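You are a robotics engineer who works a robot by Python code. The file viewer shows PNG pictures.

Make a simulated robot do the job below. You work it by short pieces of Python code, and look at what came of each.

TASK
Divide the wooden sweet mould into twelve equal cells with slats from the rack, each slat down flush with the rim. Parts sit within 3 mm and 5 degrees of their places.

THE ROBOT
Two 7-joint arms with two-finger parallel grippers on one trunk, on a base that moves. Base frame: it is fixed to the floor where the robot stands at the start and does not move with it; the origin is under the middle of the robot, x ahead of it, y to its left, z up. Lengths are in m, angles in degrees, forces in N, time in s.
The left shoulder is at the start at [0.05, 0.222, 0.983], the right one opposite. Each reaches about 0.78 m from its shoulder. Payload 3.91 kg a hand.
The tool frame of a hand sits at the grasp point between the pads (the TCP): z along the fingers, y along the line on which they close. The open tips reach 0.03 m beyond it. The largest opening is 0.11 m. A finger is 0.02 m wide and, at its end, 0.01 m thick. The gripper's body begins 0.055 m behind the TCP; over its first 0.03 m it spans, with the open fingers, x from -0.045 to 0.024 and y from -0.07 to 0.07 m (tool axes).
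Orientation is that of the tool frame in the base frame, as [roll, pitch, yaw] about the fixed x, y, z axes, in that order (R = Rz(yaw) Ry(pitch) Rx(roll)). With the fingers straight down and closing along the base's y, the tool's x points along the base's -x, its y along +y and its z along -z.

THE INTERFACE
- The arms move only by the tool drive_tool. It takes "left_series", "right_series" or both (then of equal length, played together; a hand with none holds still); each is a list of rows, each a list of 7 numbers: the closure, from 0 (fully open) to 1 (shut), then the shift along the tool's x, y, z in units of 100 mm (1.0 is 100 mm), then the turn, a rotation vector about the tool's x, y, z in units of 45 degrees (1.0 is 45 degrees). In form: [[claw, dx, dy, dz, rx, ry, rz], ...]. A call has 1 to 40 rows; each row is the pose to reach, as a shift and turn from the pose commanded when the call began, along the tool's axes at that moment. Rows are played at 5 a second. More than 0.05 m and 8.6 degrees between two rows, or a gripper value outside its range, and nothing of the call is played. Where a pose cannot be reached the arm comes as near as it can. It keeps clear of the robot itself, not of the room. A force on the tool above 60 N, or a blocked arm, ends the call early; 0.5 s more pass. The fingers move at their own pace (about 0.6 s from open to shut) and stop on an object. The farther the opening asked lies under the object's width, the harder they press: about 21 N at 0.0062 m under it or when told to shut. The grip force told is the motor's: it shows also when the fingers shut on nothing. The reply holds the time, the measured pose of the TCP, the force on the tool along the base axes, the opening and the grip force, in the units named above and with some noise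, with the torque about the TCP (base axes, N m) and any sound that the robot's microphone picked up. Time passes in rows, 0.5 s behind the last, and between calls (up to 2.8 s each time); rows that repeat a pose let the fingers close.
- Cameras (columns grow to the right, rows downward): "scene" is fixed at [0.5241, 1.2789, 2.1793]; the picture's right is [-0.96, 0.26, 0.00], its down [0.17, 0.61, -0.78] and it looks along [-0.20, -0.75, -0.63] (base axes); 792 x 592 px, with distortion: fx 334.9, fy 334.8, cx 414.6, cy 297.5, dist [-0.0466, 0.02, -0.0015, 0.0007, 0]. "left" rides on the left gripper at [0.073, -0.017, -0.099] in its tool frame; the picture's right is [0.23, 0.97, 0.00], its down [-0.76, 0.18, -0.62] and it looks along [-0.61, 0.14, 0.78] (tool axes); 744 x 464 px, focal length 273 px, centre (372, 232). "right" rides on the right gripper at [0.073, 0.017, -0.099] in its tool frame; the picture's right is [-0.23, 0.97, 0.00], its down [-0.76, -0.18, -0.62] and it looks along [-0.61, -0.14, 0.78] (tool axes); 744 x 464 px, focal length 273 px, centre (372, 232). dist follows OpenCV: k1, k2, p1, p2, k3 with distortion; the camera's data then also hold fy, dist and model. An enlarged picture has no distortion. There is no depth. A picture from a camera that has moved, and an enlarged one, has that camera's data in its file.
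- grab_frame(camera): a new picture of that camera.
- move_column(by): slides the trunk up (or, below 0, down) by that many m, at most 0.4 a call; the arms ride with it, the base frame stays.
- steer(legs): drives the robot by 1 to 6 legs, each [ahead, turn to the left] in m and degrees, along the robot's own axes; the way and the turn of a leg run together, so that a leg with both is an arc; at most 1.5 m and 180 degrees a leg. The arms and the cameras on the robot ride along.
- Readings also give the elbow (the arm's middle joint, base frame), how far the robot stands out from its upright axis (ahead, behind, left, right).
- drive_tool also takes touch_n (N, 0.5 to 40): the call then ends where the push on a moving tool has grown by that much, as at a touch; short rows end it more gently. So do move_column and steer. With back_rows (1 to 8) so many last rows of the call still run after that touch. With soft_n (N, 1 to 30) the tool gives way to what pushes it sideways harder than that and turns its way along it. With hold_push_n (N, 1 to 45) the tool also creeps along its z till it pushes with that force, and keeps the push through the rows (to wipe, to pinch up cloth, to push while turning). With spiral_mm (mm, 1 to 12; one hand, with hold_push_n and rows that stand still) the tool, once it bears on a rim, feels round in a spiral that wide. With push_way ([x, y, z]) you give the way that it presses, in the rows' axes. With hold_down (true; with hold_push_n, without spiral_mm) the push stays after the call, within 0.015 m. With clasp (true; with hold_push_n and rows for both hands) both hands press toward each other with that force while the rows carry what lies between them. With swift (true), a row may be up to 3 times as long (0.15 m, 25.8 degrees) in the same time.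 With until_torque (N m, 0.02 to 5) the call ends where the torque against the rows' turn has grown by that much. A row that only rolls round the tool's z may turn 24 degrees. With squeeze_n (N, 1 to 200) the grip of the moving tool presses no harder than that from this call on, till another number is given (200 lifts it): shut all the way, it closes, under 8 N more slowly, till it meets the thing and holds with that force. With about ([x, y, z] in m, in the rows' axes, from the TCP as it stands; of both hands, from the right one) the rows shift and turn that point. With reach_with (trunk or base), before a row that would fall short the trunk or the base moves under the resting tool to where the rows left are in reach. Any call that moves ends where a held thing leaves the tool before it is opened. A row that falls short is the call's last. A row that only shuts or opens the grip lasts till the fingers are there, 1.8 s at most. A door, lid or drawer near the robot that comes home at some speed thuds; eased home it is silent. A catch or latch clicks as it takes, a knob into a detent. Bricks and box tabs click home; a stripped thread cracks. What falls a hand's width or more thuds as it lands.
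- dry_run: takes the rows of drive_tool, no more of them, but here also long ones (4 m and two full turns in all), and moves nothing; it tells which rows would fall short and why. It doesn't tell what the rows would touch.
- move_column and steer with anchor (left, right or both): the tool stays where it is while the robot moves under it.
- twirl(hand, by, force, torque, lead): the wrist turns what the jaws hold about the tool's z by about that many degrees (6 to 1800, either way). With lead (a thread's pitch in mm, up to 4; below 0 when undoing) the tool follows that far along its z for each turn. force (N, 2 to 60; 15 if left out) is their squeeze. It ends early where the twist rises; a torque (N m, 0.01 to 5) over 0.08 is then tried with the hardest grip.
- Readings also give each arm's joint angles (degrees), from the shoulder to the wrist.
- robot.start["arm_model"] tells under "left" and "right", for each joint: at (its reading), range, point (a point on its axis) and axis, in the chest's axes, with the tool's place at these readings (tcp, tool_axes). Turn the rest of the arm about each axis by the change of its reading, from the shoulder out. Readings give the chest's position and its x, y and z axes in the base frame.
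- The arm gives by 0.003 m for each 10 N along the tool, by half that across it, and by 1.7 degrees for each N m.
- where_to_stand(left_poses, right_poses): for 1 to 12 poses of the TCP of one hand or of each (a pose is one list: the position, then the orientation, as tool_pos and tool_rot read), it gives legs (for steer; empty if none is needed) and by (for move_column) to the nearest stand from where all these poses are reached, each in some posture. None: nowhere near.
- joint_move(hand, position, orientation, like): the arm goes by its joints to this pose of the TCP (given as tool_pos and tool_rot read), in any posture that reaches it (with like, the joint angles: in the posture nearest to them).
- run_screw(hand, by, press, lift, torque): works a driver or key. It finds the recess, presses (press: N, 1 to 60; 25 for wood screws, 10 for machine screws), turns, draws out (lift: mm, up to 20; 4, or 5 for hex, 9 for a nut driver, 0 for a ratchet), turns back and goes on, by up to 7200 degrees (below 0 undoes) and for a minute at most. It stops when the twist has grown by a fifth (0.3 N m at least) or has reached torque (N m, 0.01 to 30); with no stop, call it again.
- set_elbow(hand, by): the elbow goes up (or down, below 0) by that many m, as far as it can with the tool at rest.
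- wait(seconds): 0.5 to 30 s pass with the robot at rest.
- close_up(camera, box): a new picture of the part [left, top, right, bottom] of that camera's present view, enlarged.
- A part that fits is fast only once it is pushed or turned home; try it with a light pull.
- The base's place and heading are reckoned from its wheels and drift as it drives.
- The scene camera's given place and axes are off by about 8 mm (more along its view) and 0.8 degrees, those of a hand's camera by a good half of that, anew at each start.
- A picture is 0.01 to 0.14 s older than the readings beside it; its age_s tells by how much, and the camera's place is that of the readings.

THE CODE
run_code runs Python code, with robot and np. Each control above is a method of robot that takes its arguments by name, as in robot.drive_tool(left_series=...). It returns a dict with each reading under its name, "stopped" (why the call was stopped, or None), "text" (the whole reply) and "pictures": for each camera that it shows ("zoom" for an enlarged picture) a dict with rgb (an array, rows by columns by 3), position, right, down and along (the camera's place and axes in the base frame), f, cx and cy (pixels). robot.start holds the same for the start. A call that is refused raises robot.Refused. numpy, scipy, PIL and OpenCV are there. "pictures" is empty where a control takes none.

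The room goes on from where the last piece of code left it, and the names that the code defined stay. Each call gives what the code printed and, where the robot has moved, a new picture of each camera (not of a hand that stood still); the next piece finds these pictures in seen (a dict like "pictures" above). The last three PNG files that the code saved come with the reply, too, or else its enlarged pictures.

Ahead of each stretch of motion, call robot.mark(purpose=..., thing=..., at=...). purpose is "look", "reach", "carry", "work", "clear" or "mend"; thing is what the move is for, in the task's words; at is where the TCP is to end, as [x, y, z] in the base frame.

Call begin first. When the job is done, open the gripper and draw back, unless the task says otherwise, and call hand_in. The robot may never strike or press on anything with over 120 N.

Request:
begin()

```text
The code runs in /workdir/runs/start0.
time: 0.0
left_tool_pos: [0.2814, 0.1943, 1.1601]
left_tool_rot: [-180.0, 0.0, 180.0]
left_wrist_force: [-0.1, -0.9, 0.1]
left_wrist_torque: [0.01, -0.01, -0.01]
left_width: 0.1102
left_gripper_force: 0.1
left_joint angles: [-6.7, 145.4, 52.8, 92.2, -27.6, 110.4, -133.8]
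left_elbow: [0.0913, 0.3788, 1.2358]
right_tool_pos: [0.3385, -0.0328, 1.0892]
right_tool_rot: [-180.0, 0.0, -180.0]
right_wrist_force: [-0.5, -0.1, -0.1]
right_wrist_torque: [0.01, 0.01, 0.0]
right_width: 0.1098
right_gripper_force: 0.1
right_joint angles: [123.0, 15.7, -72.8, 85.8, -56.8, 115.2, -97.1]
right_elbow: [0.291, -0.2852, 1.1473]
trunk travel left (down, up): [-0.225, 0.257]
robot x, y, heading: [0.0015, -0.0028, -0.1]
stands out: [0.385, 0.293, 0.453, 0.35]
chest position: [-0.0006, 0.0004, 0.9829]
chest axes: [[1.0, 0.0, 0.0], [0.0, 1.0, 0.0], [0.0, 0.0, 1.0]]
at 0 s; pictures: scene, right, left
```

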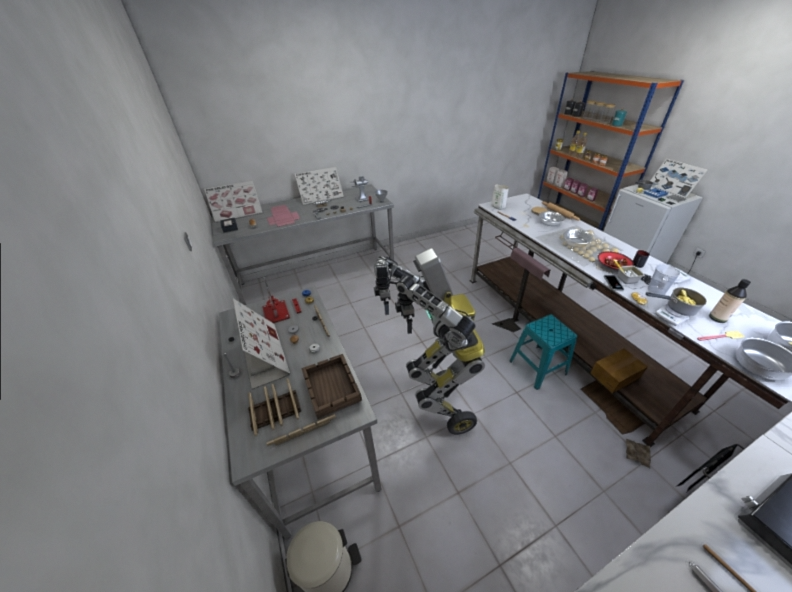

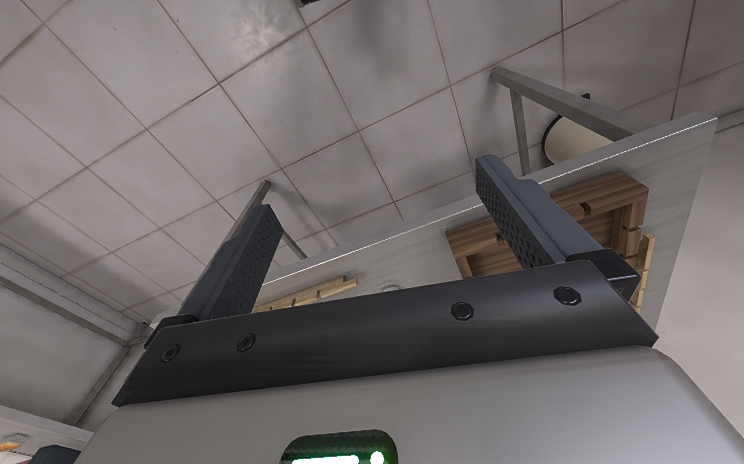

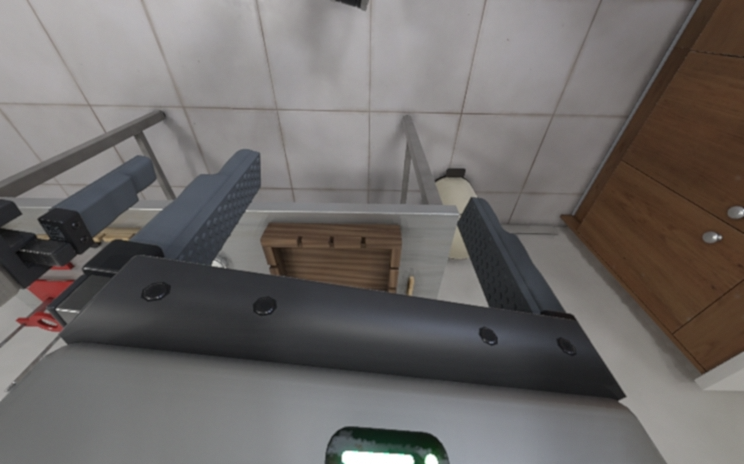

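```python
print(robot.start.keys())
for k,v in robot.start['pictures'].items():
    print(k,{a:b for a,b in v.items() if a!='rgb'})
print(robot.start['arm_model'])
r=robot.close_up(camera='scene',box=[235,335,385,455])
z1=r['pictures']['zoom']
print({a:b for a,b in z1.items() if a!='rgb'}, z1['rgb'].shape)
r=robot.close_up(camera='scene',box=[205,275,385,410])
r=robot.close_up(camera='scene',box=[235,375,345,455])
```

```text
dict_keys(['stopped', 'text', 'time', 'left_tool_pos', 'left_tool_rot', 'left_wrist_force', 'left_wrist_torque', 'left_width', 'left_gripper_force', 'left_joint angles', 'left_elbow', 'right_tool_pos', 'right_tool_rot', 'right_wrist_force', 'right_wrist_torque', 'right_width', 'right_gripper_force', 'right_joint angles', 'right_elbow', 'trunk travel left (down, up)', 'robot x, y, heading', 'stands out', 'chest position', 'chest axes', 'pictures', 'arm_model'])
scene {'position': array([0.5241, 1.2789, 2.1793]), 'right': array([-0.9647,  0.2633,  0.    ]), 'down': array([ 0.1653,  0.6058, -0.7782]), 'along': array([-0.2049, -0.7508, -0.628 ]), 'f': 334.9, 'cx': 414.6, 'cy': 297.5, 'fy': 334.8, 'dist': array([-0.0466,  0.02  , -0.0015,  0.0007,  0.    ]), 'model': 'radial', 'age_s': 0.101}
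right {'position': array([ 0.267 , -0.0156,  1.1887]), 'right': array([0.2278, 0.9737, 0.0024]), 'down': array([ 0.7612, -0.1796,  0.6232]), 'along': array([ 0.6072, -0.1401, -0.7821]), 'f': 273.0, 'cx': 372.0, 'cy': 232.0, 'age_s': 0.038}
left {'position': array([0.2072, 0.1763, 1.2588]), 'right': array([-2.272e-01,  9.739e-01, -1.000e-04]), 'down': array([0.7616, 0.1778, 0.6233]), 'along': array([ 0.607 ,  0.1415, -0.782 ]), 'f': 273.0, 'cx': 372.0, 'cy': 232.0, 'age_s': 0.037}
{'left': {'at': [-6.65, 145.35, 52.81, 92.18, -27.55, 110.38, -133.81], 'range': [[-66.0, 170.0], [-23.0, 147.0], [-147.0, 147.0], [2.0, 144.0], [-164.0, 164.0], [-115.0, 115.0], [-172.0, 172.0]], 'point': [[0.05, 0.1578, 0.0], [0.05, 0.2222, 0.0], [0.0585, 0.273, 0.073], [0.0914, 0.3783, 0.2508], [0.1536, 0.3268, 0.2995], [0.2807, 0.1943, 0.3677], [0.2807, 0.1943, 0.3127]], 'axis': [[0.0, -1.0, 0.0], [0.9933, 0.0, -0.1158], [-0.0953, -0.5685, -0.8171], [0.7515, 0.4973, -0.4336], [-0.6487, 0.6765, -0.3484], [0.7218, 0.6921, -0.0001], [-0.0001, 0.0002, 1.0]], 'slides': [False, False, False, False, False, False, False], 'tcp': [0.2807, 0.1943, 0.1777], 'tool_axes': [[-1.0, 0.0002, -0.0001], [0.0002, 1.0, -0.0002], [0.0001, -0.0002, -1.0]]}, 'right': {'at': [123.05, 15.66, -72.78, 85.84, -56.8, 115.16, -97.14], 'range': [[-66.0, 170.0], [-23.0, 147.0], [-147.0, 147.0], [2.0, 144.0], [-164.0, 164.0], [-115.0, 115.0], [-172.0, 172.0]], 'point': [[0.05, -0.1578, 0.0], [0.05, -0.2222, 0.0], [0.1221, -0.2463, 0.0469], [0.2913, -0.2842, 0.164], [0.3177, -0.2082, 0.2132], [0.3399, -0.0324, 0.2966], [0.3399, -0.0323, 0.2416]], 'axis': [[0.0, -1.0, 0.0], [0.5453, 0.0, -0.8382], [0.8071, -0.27, 0.5251], [-0.5879, -0.2851, 0.7571], [0.1131, 0.8977, 0.4259], [-0.9922, 0.125, 0.0], [0.0001, 0.0007, -1.0]], 'slides':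 [False, False, False, False, False, False, False], 'tcp': [0.3399, -0.0322, 0.1066], 'tool_axes': [[-1.0, 0.0007, -0.0001], [0.0007, 1.0, 0.0007], [0.0001, 0.0007, -1.0]]}}
{'position': array([0.5241, 1.2789, 2.1793]), 'right': array([-0.9647,  0.2633,  0.    ]), 'down': array([ 0.1653,  0.6058, -0.7782]), 'along': array([-0.2049, -0.7508, -0.628 ]), 'f': 1591.2, 'cx': 902.5, 'cy': -178.5, 'age_s': 0.101} (588, 792, 3)
at 0 s; pictures: 002_zoom.png, 003_zoom.png, 004_zoom.png
```

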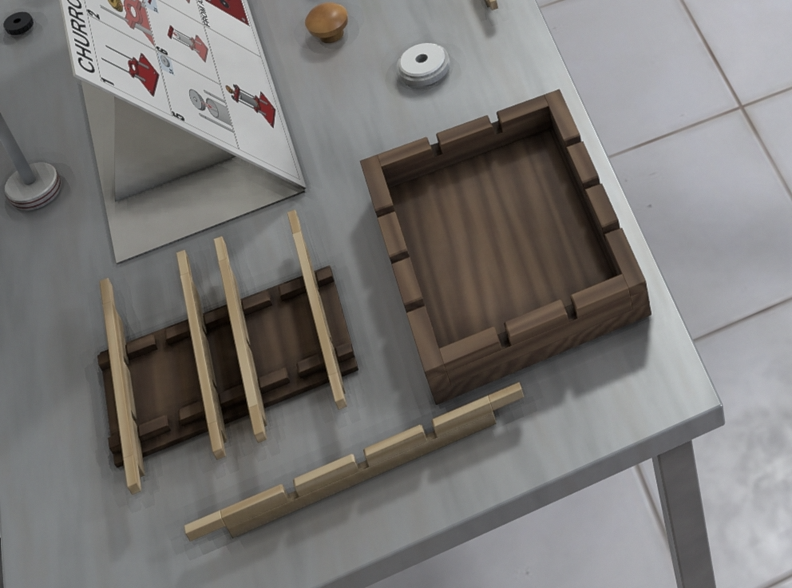

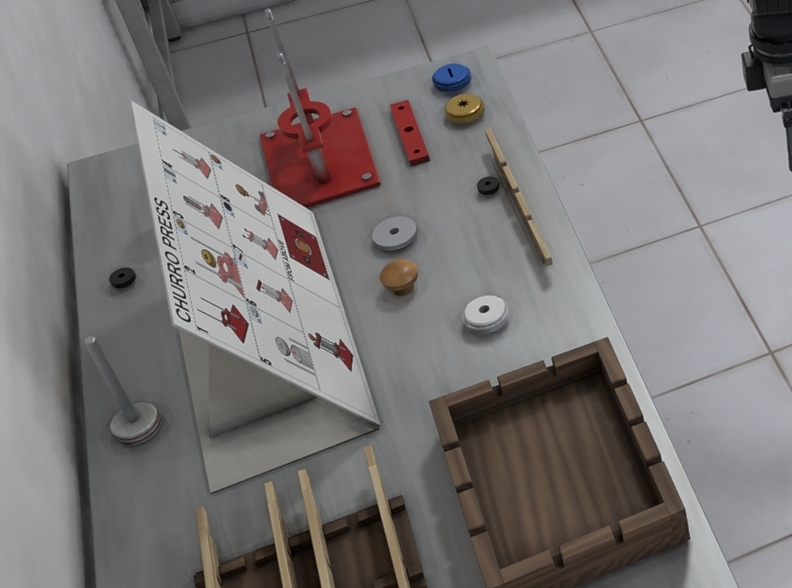

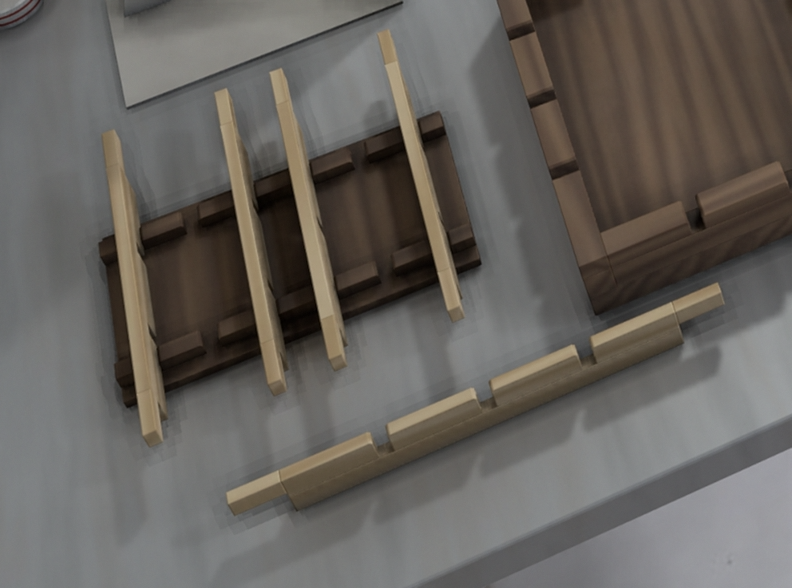

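```python
import pickle
Z={}
for n,b in dict(rack=[243,375,309,437],mould=[296,348,368,420],long1=[262,400,342,452],long2=[300,295,345,345]).items():
    r=robot.close_up(camera='scene',box=b)
    Z[n]=r['pictures']['zoom']
    print(n,{a:b for a,b in Z[n].items() if a in('f','cx','cy')},Z[n]['rgb'].shape)
from PIL import Image
for n in ['rack','mould','long2']:
    Image.fromarray(Z[n]['rgb']).resize((Z[n]['rgb'].shape[1]*3//2,Z[n]['rgb'].shape[0]*3//2),Image.LANCZOS).save(n+'.png')
```

```text
rack {'f': 3065.6, 'cx': 1684.1, 'cy': -716.4} (588, 792, 3)
mould {'f': 2676.1, 'cx': 1062.6, 'cy': -404.9} (588, 792, 3)
long1 {'f': 3220.3, 'cx': 1495.7, 'cy': -961.4} (588, 792, 3)
long2 {'f': 3904.9, 'cx': 1475.7, 'cy': 28.9} (588, 792, 3)
at 0 s; pictures: rack.png, mould.png, long2.png
```

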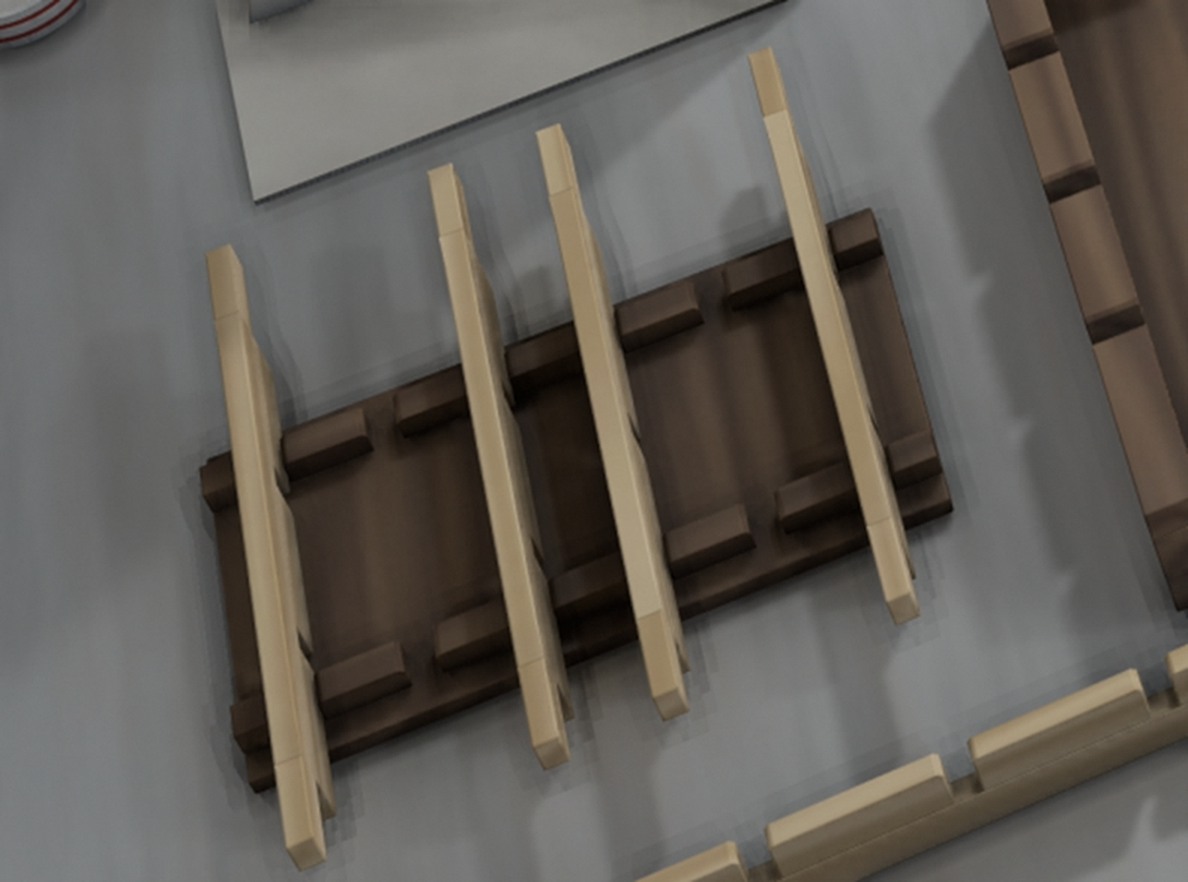

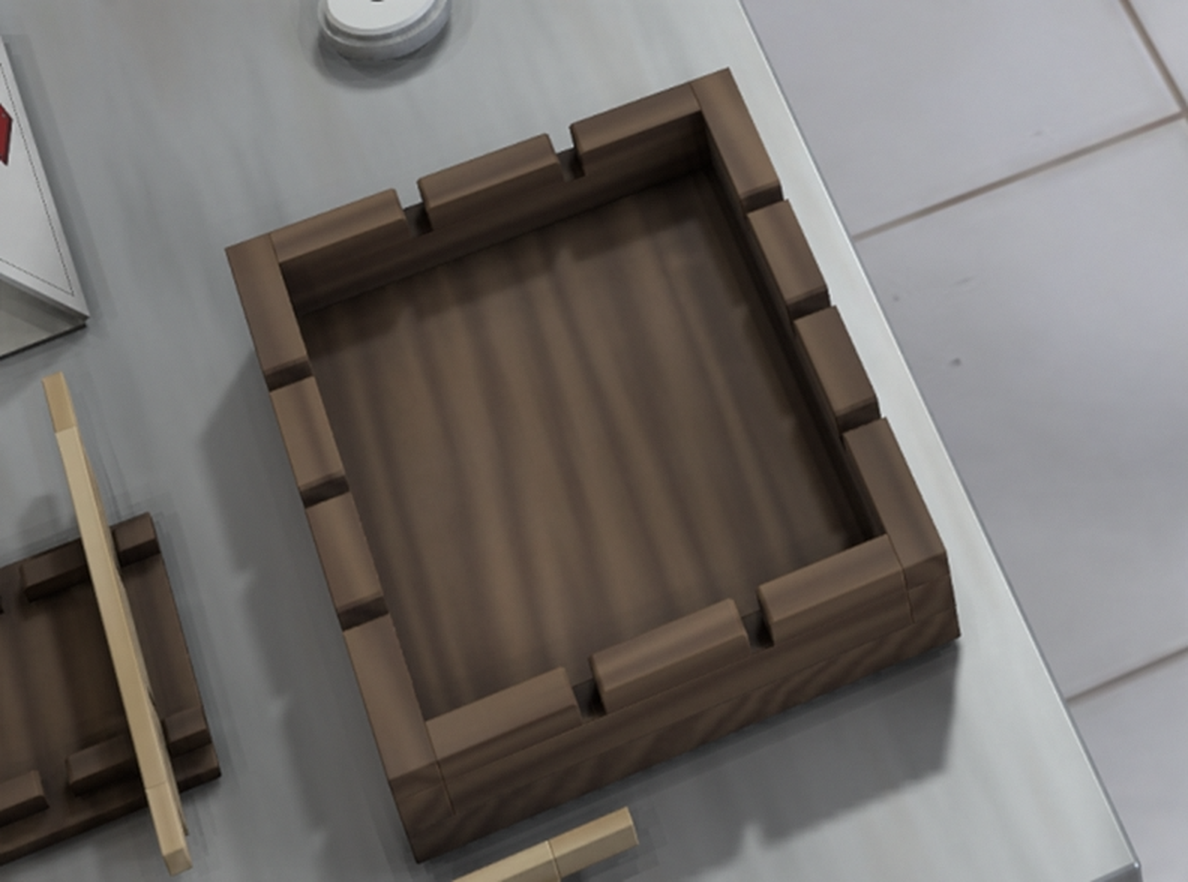

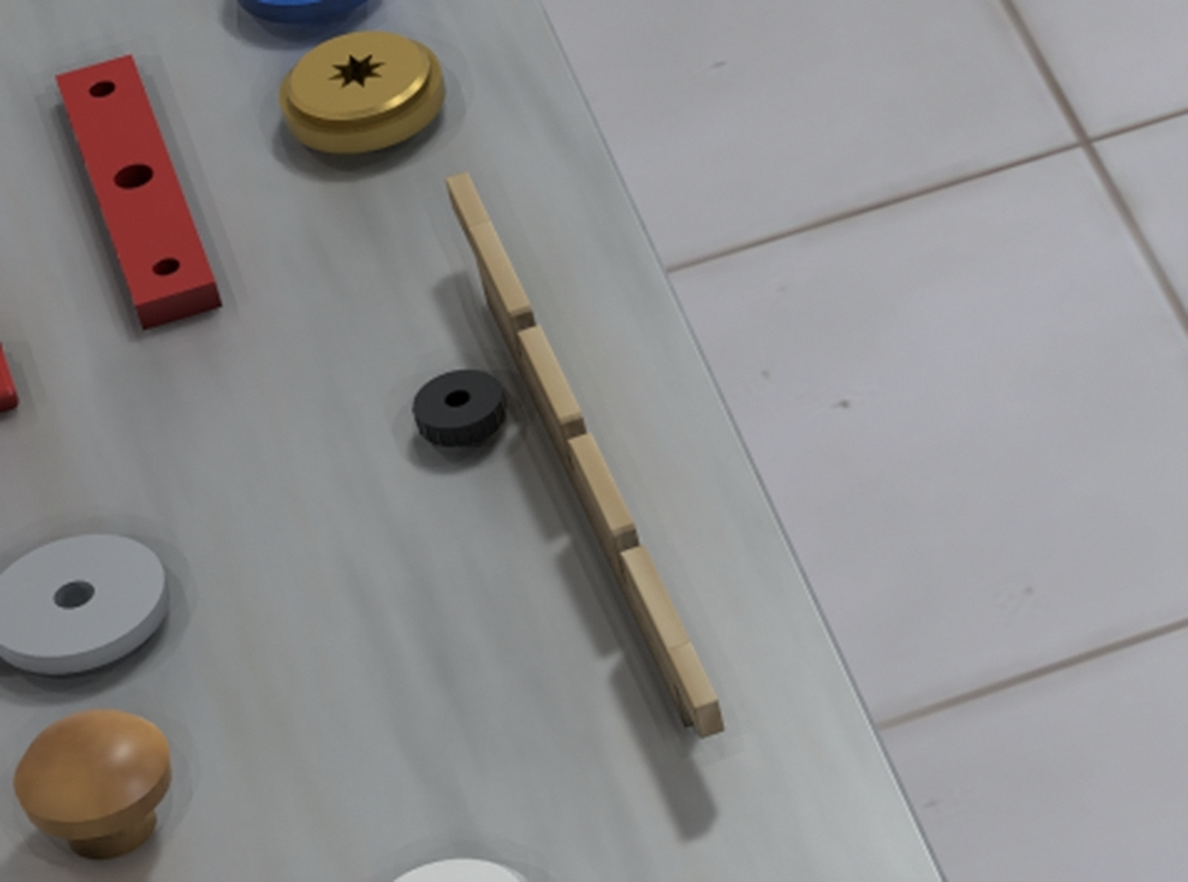

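```python
r=robot.close_up(camera='left',box=[245,190,465,310]); Z['L0']=r['pictures']['zoom']
r=robot.close_up(camera='right',box=[430,140,690,320]); Z['R0']=r['pictures']['zoom']
r=robot.close_up(camera='right',box=[240,240,420,340]); Z['R1']=r['pictures']['zoom']
for n in ['L0','R0','R1']:
    print(n,{a:b for a,b in Z[n].items() if a!='rgb'},Z[n]['rgb'].shape)
```

```text
L0 {'position': array([0.2072, 0.1763, 1.2588]), 'right': array([-2.272e-01,  9.739e-01, -1.000e-04]), 'down': array([0.7616, 0.1778, 0.6233]), 'along': array([ 0.607 ,  0.1415, -0.782 ]), 'f': 923.3, 'cx': 429.5, 'cy': 171.1, 'age_s': 0.037} (464, 744, 3)
R0 {'position': array([ 0.267 , -0.0156,  1.1887]), 'right': array([0.2278, 0.9737, 0.0024]), 'down': array([ 0.7612, -0.1796,  0.6232]), 'along': array([ 0.6072, -0.1401, -0.7821]), 'f': 703.8, 'cx': -112.6, 'cy': 237.2, 'age_s': 0.038} (464, 744, 3)
R1 {'position': array([ 0.267 , -0.0156,  1.1887]), 'right': array([0.2278, 0.9737, 0.0024]), 'down': array([ 0.7612, -0.1796,  0.6232]), 'along': array([ 0.6072, -0.1401, -0.7821]), 'f': 1128.5, 'cx': 545.6, 'cy': -7.7, 'age_s': 0.038} (464, 744, 3)
at 0 s; pictures: 009_zoom.png, 010_zoom.png, 011_zoom.png
```

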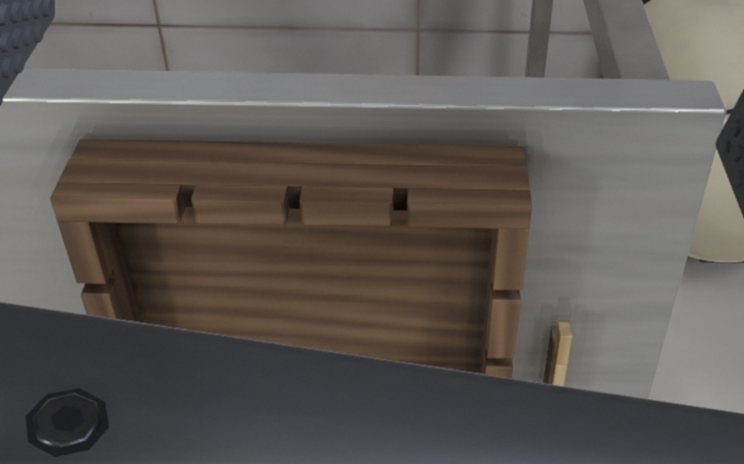

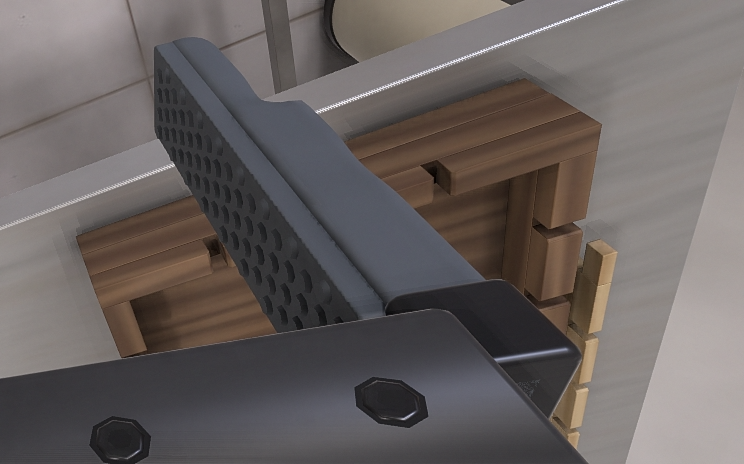

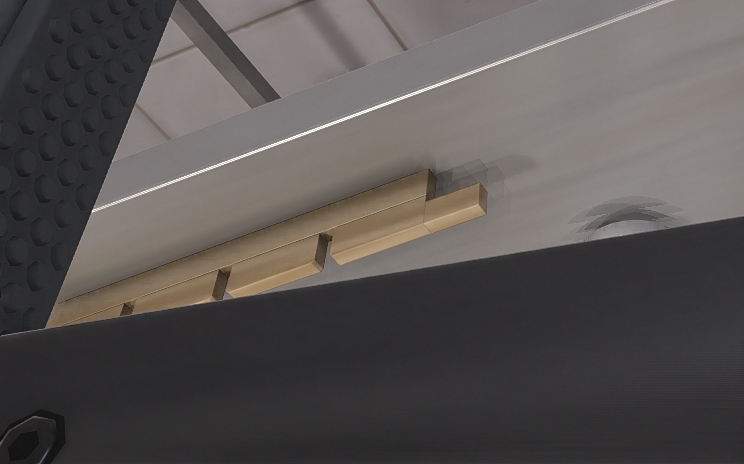

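```python
def ray(c,u,v):
    d=c['along']+c['right']*(u-c['cx'])/c['f']+c['down']*(v-c['cy'])/c.get('fy',c['f'])
    return np.array(c['position']),d/np.linalg.norm(d)
def onz(c,u,v,z):
    p,d=ray(c,u,v); return p+d*(z-p[2])/d[2]
def proj(c,P):
    q=np.array(P)-c['position']
    w=q@c['along']
    return np.array([c['cx']+c['f']*(q@c['right'])/w, c['cy']+c['f']*(q@c['down'])/w])
def tri(*obs):
    A=np.zeros((3,3));b=np.zeros(3)
    rs=[ray(*o) for o in obs]
    for p,d in rs:
        M=np.eye(3)-np.outer(d,d);A+=M;b+=M@p
    X=np.linalg.solve(A,b)
    return X,[round(float(np.linalg.norm(np.cross(X-p,d))),4) for p,d in rs]
np.set_printoptions(precision=4,suppress=True,linewidth=150)
M=Z['mould']
s=1/1.5
print('near-left top',tri((M,946*s,553*s),(Z['L0'],530,190),(Z['R0'],601,124)))
print('near-left top',tri((Z['L0'],530,190),(Z['R0'],601,124)))
print('near-left bot',tri((M,959*s,635*s),(Z['L0'],526,149),(Z['R0'],526,79)))
print('near-right top',tri((M,729*s,68*s),(Z['L0'],56,184),(Z['R0'],100,292)))
print('long1 tip',tri((M,630*s,809*s),(Z['L0'],570,323),(Z['R0'],602,240)))
```

```text
near-left top (array([0.527 , 0.3126, 0.8538]), [0.0068, 0.0051, 0.0097])
near-left top (array([0.5253, 0.3074, 0.8605]), [0.0067, 0.0067])
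near-left bot (array([0.5295, 0.3144, 0.8021]), [0.0086, 0.0018, 0.0069])
near-right top (array([0.5804, 0.0476, 0.8616]), [0.0052, 0.0065, 0.0107])
long1 tip (array([0.6533, 0.3785, 0.8271]), [0.0019, 0.0022, 0.0041])
at 0 s; pictures: none, as the robot has not moved
```

```python
R_=Z['rack']
def P(c,u,v,z,s=1/1.5): return onz(c,u*s,v*s,z)
zr=0.855
print('mould top corners',[P(M,*p,zr) for p in [(946,553),(729,68),(226,249),(389,778)]])
c=[P(M,*p,zr) for p in [(946,553),(729,68),(226,249),(389,778)]]
print([np.linalg.norm(c[i]-c[(i+1)%4]) for i in range(4)])
for zz in (0.80,0.805): print('bottom',P(M,959,635,zz),P(M,418,862,zz))
for n,(a,b) in dict(s1=((761,51),(901,598)),s2=((548,128),(670,692)),s3=((440,168),(547,741)),s4=((218,249),(305,842))).items():
    A=P(R_,*a,0.855);B=P(R_,*b,0.855);print(n,A,B,np.linalg.norm(A-B),np.degrees(np.arctan2(*(B-A)[[1,0]])))
print('rack base',[P(R_,*p,0.80) for p in [(953,511),(254,793)]])
L2=Z['long2']
A=P(L2,458,176,0.835);B=P(L2,708,706,0.835);print('long2',A,B,np.linalg.norm(A-B),np.degrees(np.arctan2(*(B-A)[[1,0]])))
A=onz(z1,186,527,0.835);B=onz(z1,520,386,0.835);print('long1',A,B,np.linalg.norm(A-B),np.degrees(np.arctan2(*(B-A)[[1,0]])))
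print('table corner',onz(z1,722,405,0.80),onz(z1,540,0,0.80),onz(z1,300,588,0.80))
print('card',onz(z1,305,190,0.80),onz(z1,118,263,0.80))
Image.fromarray(Z['long1']['rgb']).resize((1188,882),Image.LANCZOS).save('long1.png')
```

```text
mould top corners [array([0.5219, 0.3191, 0.855 ]), array([0.5778, 0.0476, 0.855 ]), array([0.7895, 0.0926, 0.855 ]), array([0.7334, 0.362 , 0.855 ])]
[np.float64(0.27716036996318555), np.float64(0.21639286987282796), np.float64(0.27517788868278736), np.float64(0.21581863127166803)]
bottom [0.5223 0.3185 0.8   ] [0.7329 0.363  0.8   ]
bottom [0.5223 0.322  0.805 ] [0.7322 0.3663 0.805 ]
s1 [0.8572 0.1405 0.855 ] [0.8092 0.3726 0.855 ] 0.23697275805869983 101.67556117548104
s2 [0.9276 0.1551 0.855 ] [0.8784 0.3869 0.855 ] 0.2369979572663332 101.96753997784069
s3 [0.9624 0.1627 0.855 ] [0.9143 0.394  0.855 ] 0.2362332314479175 101.73825502891779
s4 [1.0322 0.1775 0.855 ] [0.9829 0.4091 0.855 ] 0.2368068581796986 102.01177555827486
rack base [array([0.8044, 0.3064, 0.8   ]), array([1.0193, 0.3513, 0.8   ])]
long2 [ 0.7073 -0.4201  0.835 ] [ 0.6401 -0.1291  0.835 ] 0.2987577467285796 103.00600230908162
long1 [0.9424 0.4489 0.835 ] [0.6514 0.388  0.835 ] 0.29728392758270455 -168.16955822621557
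table corner [0.4715 0.4355 0.8   ] [ 0.5885 -0.1535  0.8   ] [0.8542 0.5105 0.8   ]
card [0.858  0.0683 0.8   ] [1.0415 0.1144 0.8   ]
at 0 s; pictures: long1.png
```

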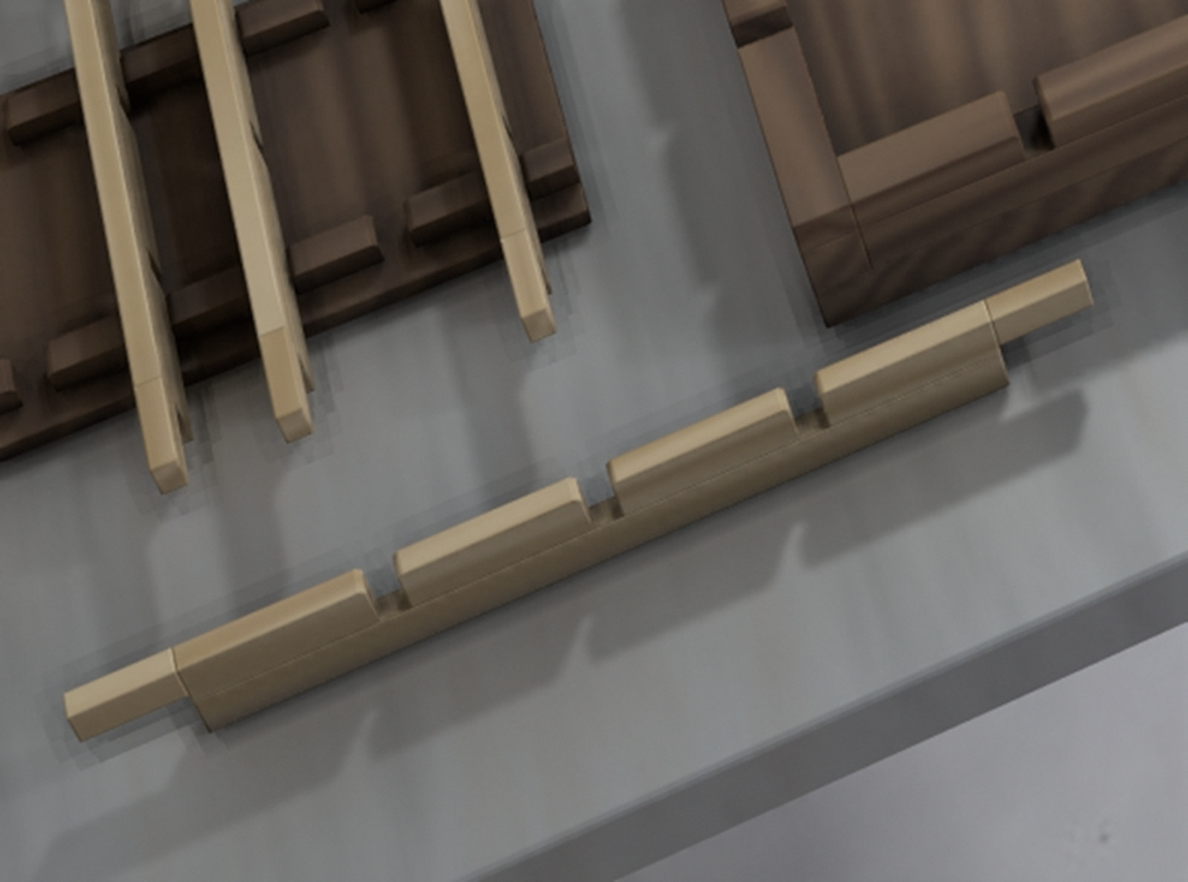

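```python
import cv2
r=robot.close_up(camera='scene',box=[340,235,540,445]); Z['rob']=r['pictures']['zoom']
r=robot.close_up(camera='scene',box=[200,380,440,592]); Z['floor']=r['pictures']['zoom']
def rect(c,O,ex,ey,W,H,res=0.0004):
    xs,ys=np.meshgrid(np.arange(int(W/res))*res,np.arange(int(H/res))*res)
    Pw=np.array(O)+xs[...,None]*np.array(ex)+ys[...,None]*np.array(ey)
    q=Pw-c['position'];w=q@c['along']
    mu=(c['cx']+c['f']*(q@c['right'])/w).astype(np.float32);mv=(c['cy']+c['f']*(q@c['down'])/w).astype(np.float32)
    return cv2.remap(c['rgb'],mu,mv,cv2.INTER_CUBIC)
ims=[]
for n,(a,b) in dict(s1=((773,48),(912,594)),s2=((560,125),(681,688)),s3=((452,165),(560,737)),s4=((231,246),(320,837))).items():
    A=P(R_,*a,0.855);B=P(R_,*b,0.855);e=(B-A)/np.linalg.norm(B-A)
    ims.append(rect(R_,A-e*0.02+[0,0,0.02],e,[0,0,-1],0.28,0.08))
Image.fromarray(np.vstack(ims)).save('faces.png')
Image.fromarray(Z['rob']['rgb']).save('rob.png');Image.fromarray(Z['floor']['rgb']).save('floor.png')
```

```text
at 0 s; pictures: faces.png, rob.png, floor.png
```

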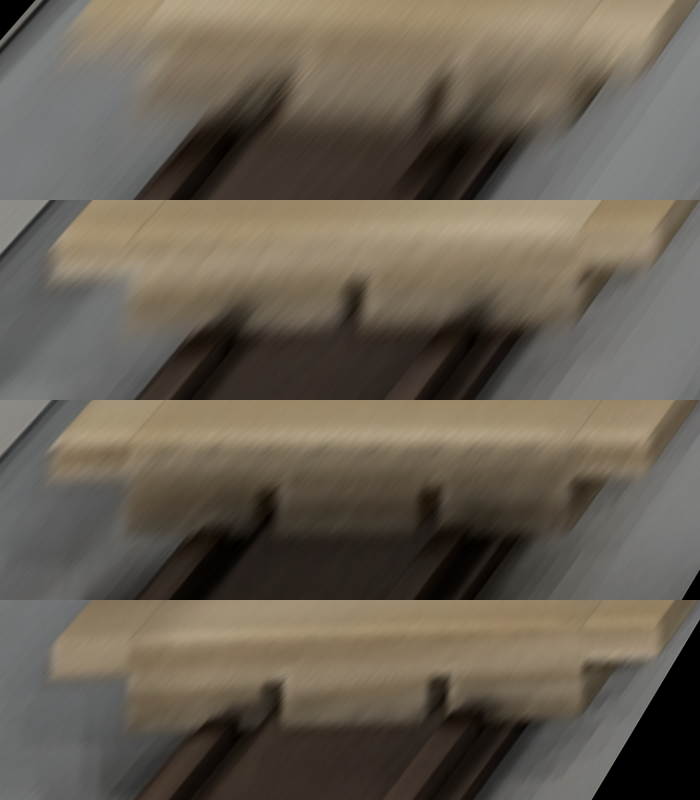

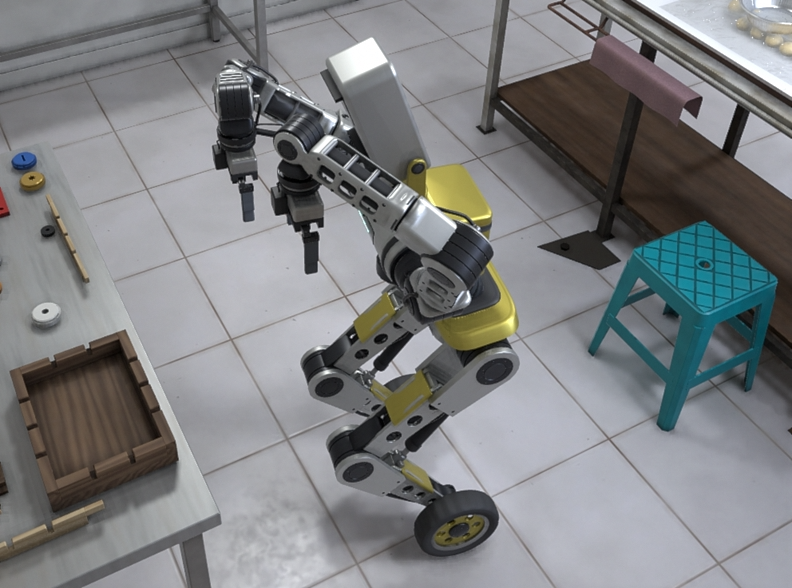

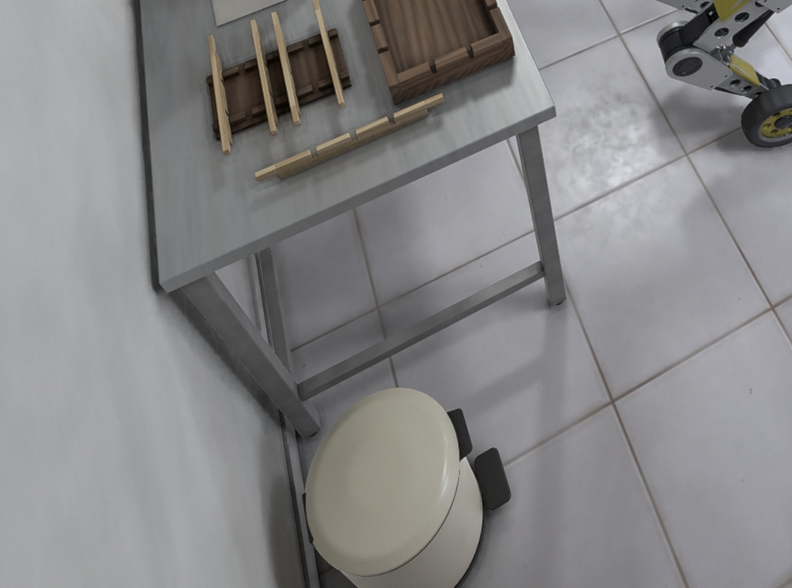

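```python
from scipy.spatial.transform import Rotation as Rot
r=robot.close_up(camera='scene',box=[395,275,495,375]); Z['rob2']=r['pictures']['zoom']
r=robot.close_up(camera='scene',box=[395,340,495,440]); Z['rob3']=r['pictures']['zoom']
def ony(c,u,v,y):
    p,d=ray(c,u,v); return p+d*(y-p[1])/d[1]
B_=Z['rob']
print('light',ony(B_,362,222,0),ony(B_,362,222,0.05))
for y in(0.15,0.2,0.25,0.3):
    print(y,'knee',ony(B_,357,468,y),'knee R',ony(B_,326,385,-y+0.08),'wheel',ony(B_,458,530,y),'hip',ony(B_,495,370,y))
F=Z['floor']
print('leg foot',onz(F,556,303,0),onz(F,308,433,0),'corner',onz(F,555,107,0.8),onz(F,163,284,0.8))
ps=[[1.0075,0.2933,0.865,180,0,102],[0.833,0.2566,0.865,180,0,102],[0.797,0.418,0.85,180,0,192],[0.6556,0.205,0.87,180,0,192],[0.6556,0.205,0.87,180,0,102]]
print(robot.where_to_stand(left_poses=ps)['text'])
print(robot.where_to_stand(left_poses=ps,right_poses=[[0.674,-0.275,0.85,180,0,282],[0.6556,0.205,0.87,180,0,282]])['text'])
```

```text
light [0.0998 0.     0.972 ] [0.1164 0.05   1.0192]
0.15 knee [0.1418 0.15   0.3778] knee R [ 0.153  -0.07    0.4029] wheel [-0.1354  0.15   -0.0056] hip [-0.1593  0.15    0.6182]
0.2 knee [0.1587 0.2    0.4576] knee R [ 0.1392 -0.12    0.337 ] wheel [-0.1062  0.2     0.0912] hip [-0.129   0.2     0.6874]
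0.25 knee [0.1756 0.25   0.5374] knee R [ 0.1255 -0.17    0.2712] wheel [-0.077  0.25   0.188] hip [-0.0987  0.25    0.7565]
0.3 knee [0.1926 0.3    0.6172] knee R [ 0.1117 -0.22    0.2053] wheel [-0.0478  0.3     0.2848] hip [-0.0685  0.3     0.8257]
leg foot [0.525  0.4291 0.    ] [1.0581 0.5373 0.    ] corner [0.4713 0.4378 0.8   ] [1.0707 0.5656 0.8   ]
legs: [[0.0, 11.3], [0.3824, 0.0], [0.0, -41.3]]
by: -0.1
legs: None
by: None
at 0 s; pictures: scene, 014_zoom.png, 015_zoom.png
```

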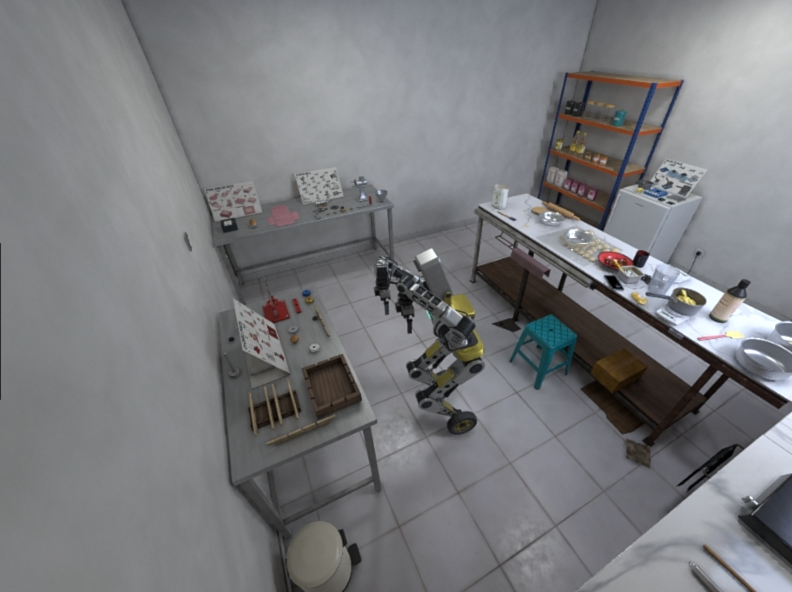

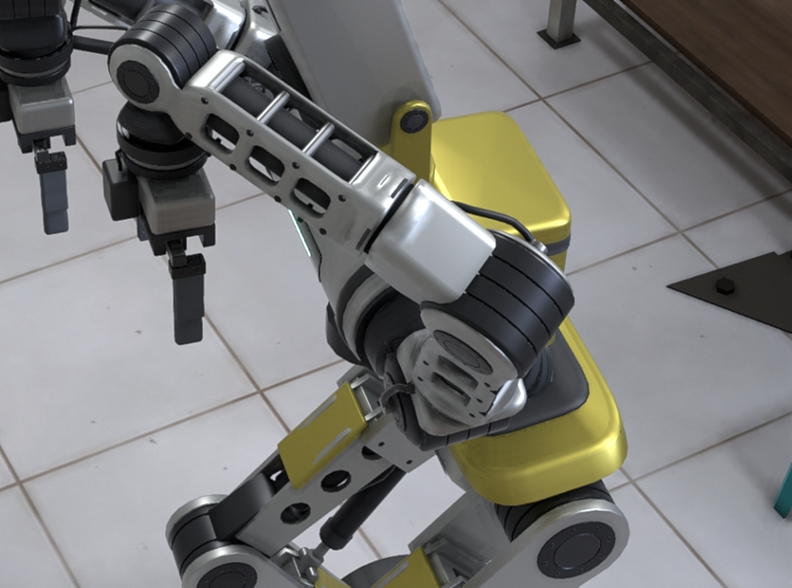

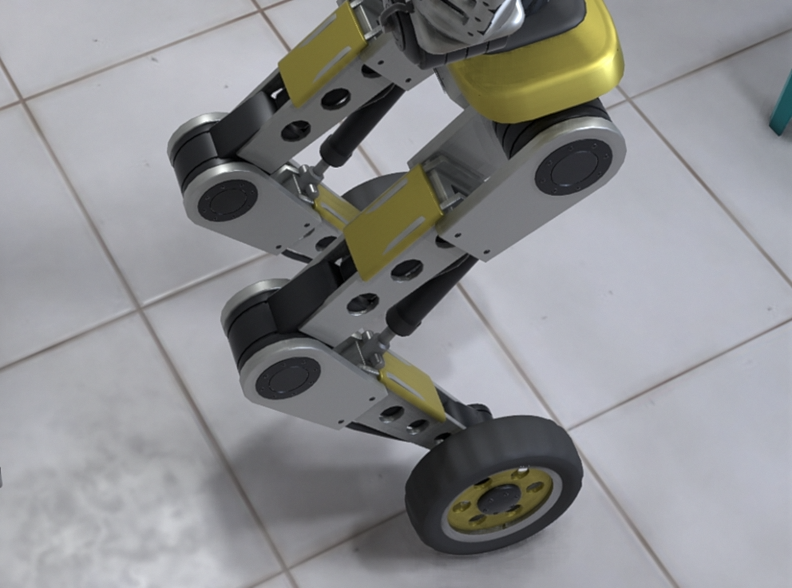

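```python
from scipy.optimize import least_squares
AM=robot.start['arm_model']
def fk(h,q,full=False):
    m=AM[h];R=np.eye(3);t=np.zeros(3);pts=[]
    for i in range(7):
        p=np.array(m['point'][i]);a=np.array(m['axis'][i]);a=a/np.linalg.norm(a)
        pts.append(R@p+t)
        Ri=Rot.from_rotvec(a*np.radians(q[i]-m['at'][i])).as_matrix()
        t=R@(p-Ri@p)+t;R=R@Ri
    out=(R@np.array(m['tcp'])+t,R@np.array(m['tool_axes']).T)
    return out+(pts,) if full else out
def Ryaw(y): return Rot.from_euler('xyz',[180,0,y],degrees=True).as_matrix()
def ik(h,p,R,q0=None,n=12):
    lo,hi=np.array(AM[h]['range']).T;mid=(lo+hi)/2;best=[]
    rng=np.random.default_rng(0)
    for k in range(n):
        s=np.clip(q0 if (k==0 and q0 is not None) else lo+(hi-lo)*rng.random(7),lo+1,hi-1)
        def f(q):
            a,b=fk(h,q)
            return np.r_[(a-p)*1000,Rot.from_matrix(b@R.T).as_rotvec()*300,0.3*((q-mid)/(hi-lo)*2)**3]
        o=least_squares(f,s,bounds=(lo,hi),max_nfev=60)
        e=np.linalg.norm(o.fun[:6])
        if e<1: best.append((np.min(np.minimum(o.x-lo,hi-o.x)),o.x,fk(h,o.x,True)[2][3]))
    best.sort(key=lambda x:-x[0]);return best
st=robot.start
def pose_of(r,h): return np.array(r[h+'_tool_pos']),Rot.from_euler('xyz',r[h+'_tool_rot'],degrees=True).as_matrix()
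def row(p0,R0,p,R,c):
    return [float(c)]+list(map(float,R0.T@(np.array(p)-p0)/0.1))+list(map(float,Rot.from_matrix(R0.T@R).as_rotvec(degrees=True)/45))
p0,R0=pose_of(st,'left')
for d,by in [(0.40,0.0),(0.40,0.1)]:
    off=np.array([d,0,by])
    seq=[([0.797,0.418,0.97],192),([0.797,0.418,0.845],192),([0.797,0.418,0.95],192),([0.686,0.211,0.95],102),([0.686,0.211,0.865],102),([0.686,0.211,0.95],102),([0.833,0.257,0.95],102),([0.833,0.257,0.86],102),([0.833,0.257,0.95],102),([0.668,0.146,0.95],192),([0.668,0.146,0.865],192),([0.668,0.146,0.95],192),([1.0075,0.293,0.95],102),([1.0075,0.293,0.86],102),([1.0075,0.293,0.95],102),([0.643,0.264,0.95],192),([0.643,0.264,0.865],192)]
    print(d,by,robot.dry_run(left_series=[row(p0,R0,np.array(p)-off,Ryaw(y),0) for p,y in seq])['text'])
```

```text
0.4 0.0 left hand would fall short: row 4, 5, 6, 7, 8, 9, 10, 13, 14, 15, 16, 17 (row 4: joint 1, 7 at its end (1 is at the shoulder); short by 0.063 m and 24.0 degrees; the last pose is in reach with the trunk moved by -0.05 m; with reach_with the robot looks for a place from which the rows are in reach)
0.4 0.1 left hand would fall short: row 4, 5, 6, 7, 8, 9, 10, 13, 14, 15, 16, 17 (row 4: joint 1, 7 at its end (1 is at the shoulder); short by 0.077 m and 31.0 degrees; the last pose is in reach with the trunk moved by 0.1 m; with reach_with the robot looks for a place from which the rows are in reach)
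at 0 s; pictures: scene
```

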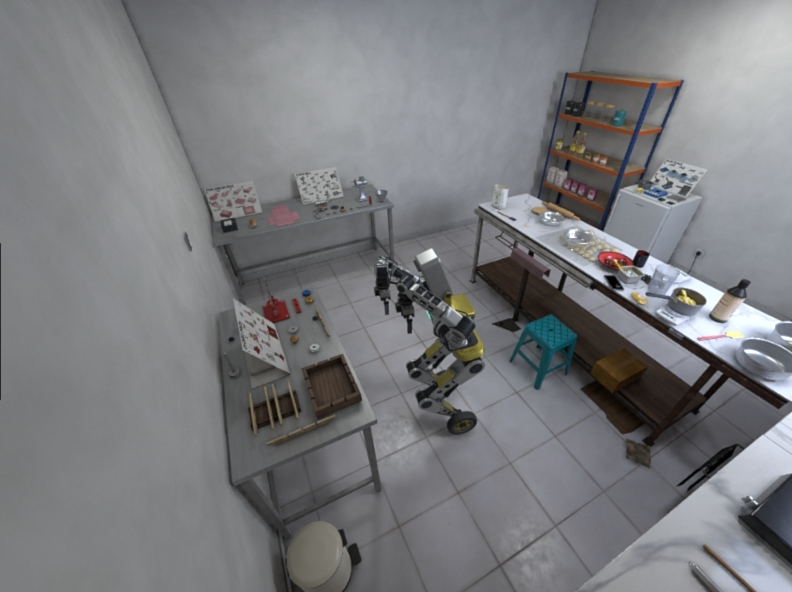

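```python
import time
def chest(P_,d,by,hd=0,y0=0):
    Rz=Rot.from_euler('z',hd,degrees=True).as_matrix()
    return Rz.T@(np.array(P_)-[d,y0,0.983+by])
t=time.time()
for by in (0.0,0.1):
  print('by',by)
  for nm,Pt,yaws in [('long1',[0.797,0.418,0.845],(192,12)),('mouldL',[0.686,0.211,0.865],(102,282)),('s1',[0.833,0.257,0.86],(102,282)),('s4',[1.0075,0.293,0.86],(102,282)),('mouldS',[0.643,0.264,0.865],(192,12))]:
    for y in yaws:
        b=ik('left',chest(Pt,0.41,by),Ryaw(y),n=6)
        print(nm,y,[(round(x[0]),np.round(x[1]).astype(int).tolist(),np.round(x[2],2).tolist()) for x in b[:1]+b[-1:]])
print(time.time()-t)
```

```text
by 0.0
long1 192 [(23, [-22, 113, 16, 104, -71, 78, -149], [0.11, 0.49, 0.11]), (8, [124, -15, 118, 104, -120, -67, -62], [0.3, 0.16, 0.16])]
long1 12 [(33, [-26, 109, 23, 104, -74, 82, 33], [0.11, 0.5, 0.09]), (4, [114, -19, 108, 104, 69, 76, -67], [0.31, 0.15, 0.11])]
mouldL 102 [(4, [-23, 129, 35, 140, -61, 67, 166], [0.14, 0.45, 0.18]), (0, [141, 60, -127, 140, -67, 79, 172], [0.16, 0.47, 0.12])]
mouldL 282 [(4, [-21, 132, 32, 140, 120, -65, 165], [0.14, 0.44, 0.19]), (4, [135, 62, -120, 140, -69, 82, -7], [0.17, 0.48, 0.1])]
s1 102 [(13, [134, 49, -134, 107, -66, 76, 146], [0.21, 0.44, 0.13]), (12, [90, 57, -77, 107, -86, 103, 152], [0.23, 0.46, 0.0])]
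s1 282 [(28, [117, 56, -112, 107, -75, 87, -30], [0.22, 0.46, 0.08]), (10, [-39, 137, 35, 107, 121, -68, 142], [0.2, 0.42, 0.16])]
s4 102 [(28, [107, 27, -118, 45, -65, 87, 116], [0.31, 0.34, 0.07]), (10, [106, -13, 114, 45, -115, -87, -106], [0.33, 0.17, 0.07])]
s4 282 [(13, [111, -10, 130, 45, 50, 82, -103], [0.33, 0.19, 0.09]), (7, [85, 26, -56, 45, -117, 108, -65], [0.32, 0.34, -0.01])]
mouldS 192 []
mouldS 12 []
by 0.1
long1 192 [(25, [-38, 114, 14, 104, -76, 61, -147], [0.14, 0.49, 0.09]), (10, [111, -13, 123, 104, -106, -59, -69], [0.33, 0.17, 0.09])]
long1 12 [(26, [-40, 111, 18, 104, -78, 64, 34], [0.14, 0.5, 0.08]), (7, [105, -16, 116, 104, 80, 66, -71], [0.33, 0.16, 0.07])]
mouldL 102 []
mouldL 282 [(2, [46, 59, -49, 142, -103, 107, -5], [0.18, 0.47, -0.11]), (2, [116, 61, -126, 142, -92, 73, 0], [0.2, 0.47, 0.06])]
s1 102 [(20, [104, 56, -114, 108, -86, 76, 152], [0.23, 0.46, 0.04]), (10, [-53, 137, 34, 108, -71, 56, 148], [0.24, 0.42, 0.12])]
s1 282 [(9, [-52, 138, 31, 108, 111, -54, 147], [0.24, 0.41, 0.13]), (8, [52, 51, -47, 108, -109, 107, -32], [0.22, 0.44, -0.11])]
s4 102 [(24, [82, 30, -77, 47, -101, 91, 118], [0.32, 0.35, -0.03]), (10, [97, -13, 117, 47, -112, -77, -107], [0.34, 0.17, 0.03])]
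s4 282 [(16, [73, 27, -55, 47, -120, 99, -65], [0.31, 0.34, -0.07]), (7, [83, -16, 82, 47, -81, -90, 71], [0.34, 0.16, -0.03])]
mouldS 192 []
mouldS 12 []
19.298635244369507
at 0 s; pictures: none, as the robot has not moved
```

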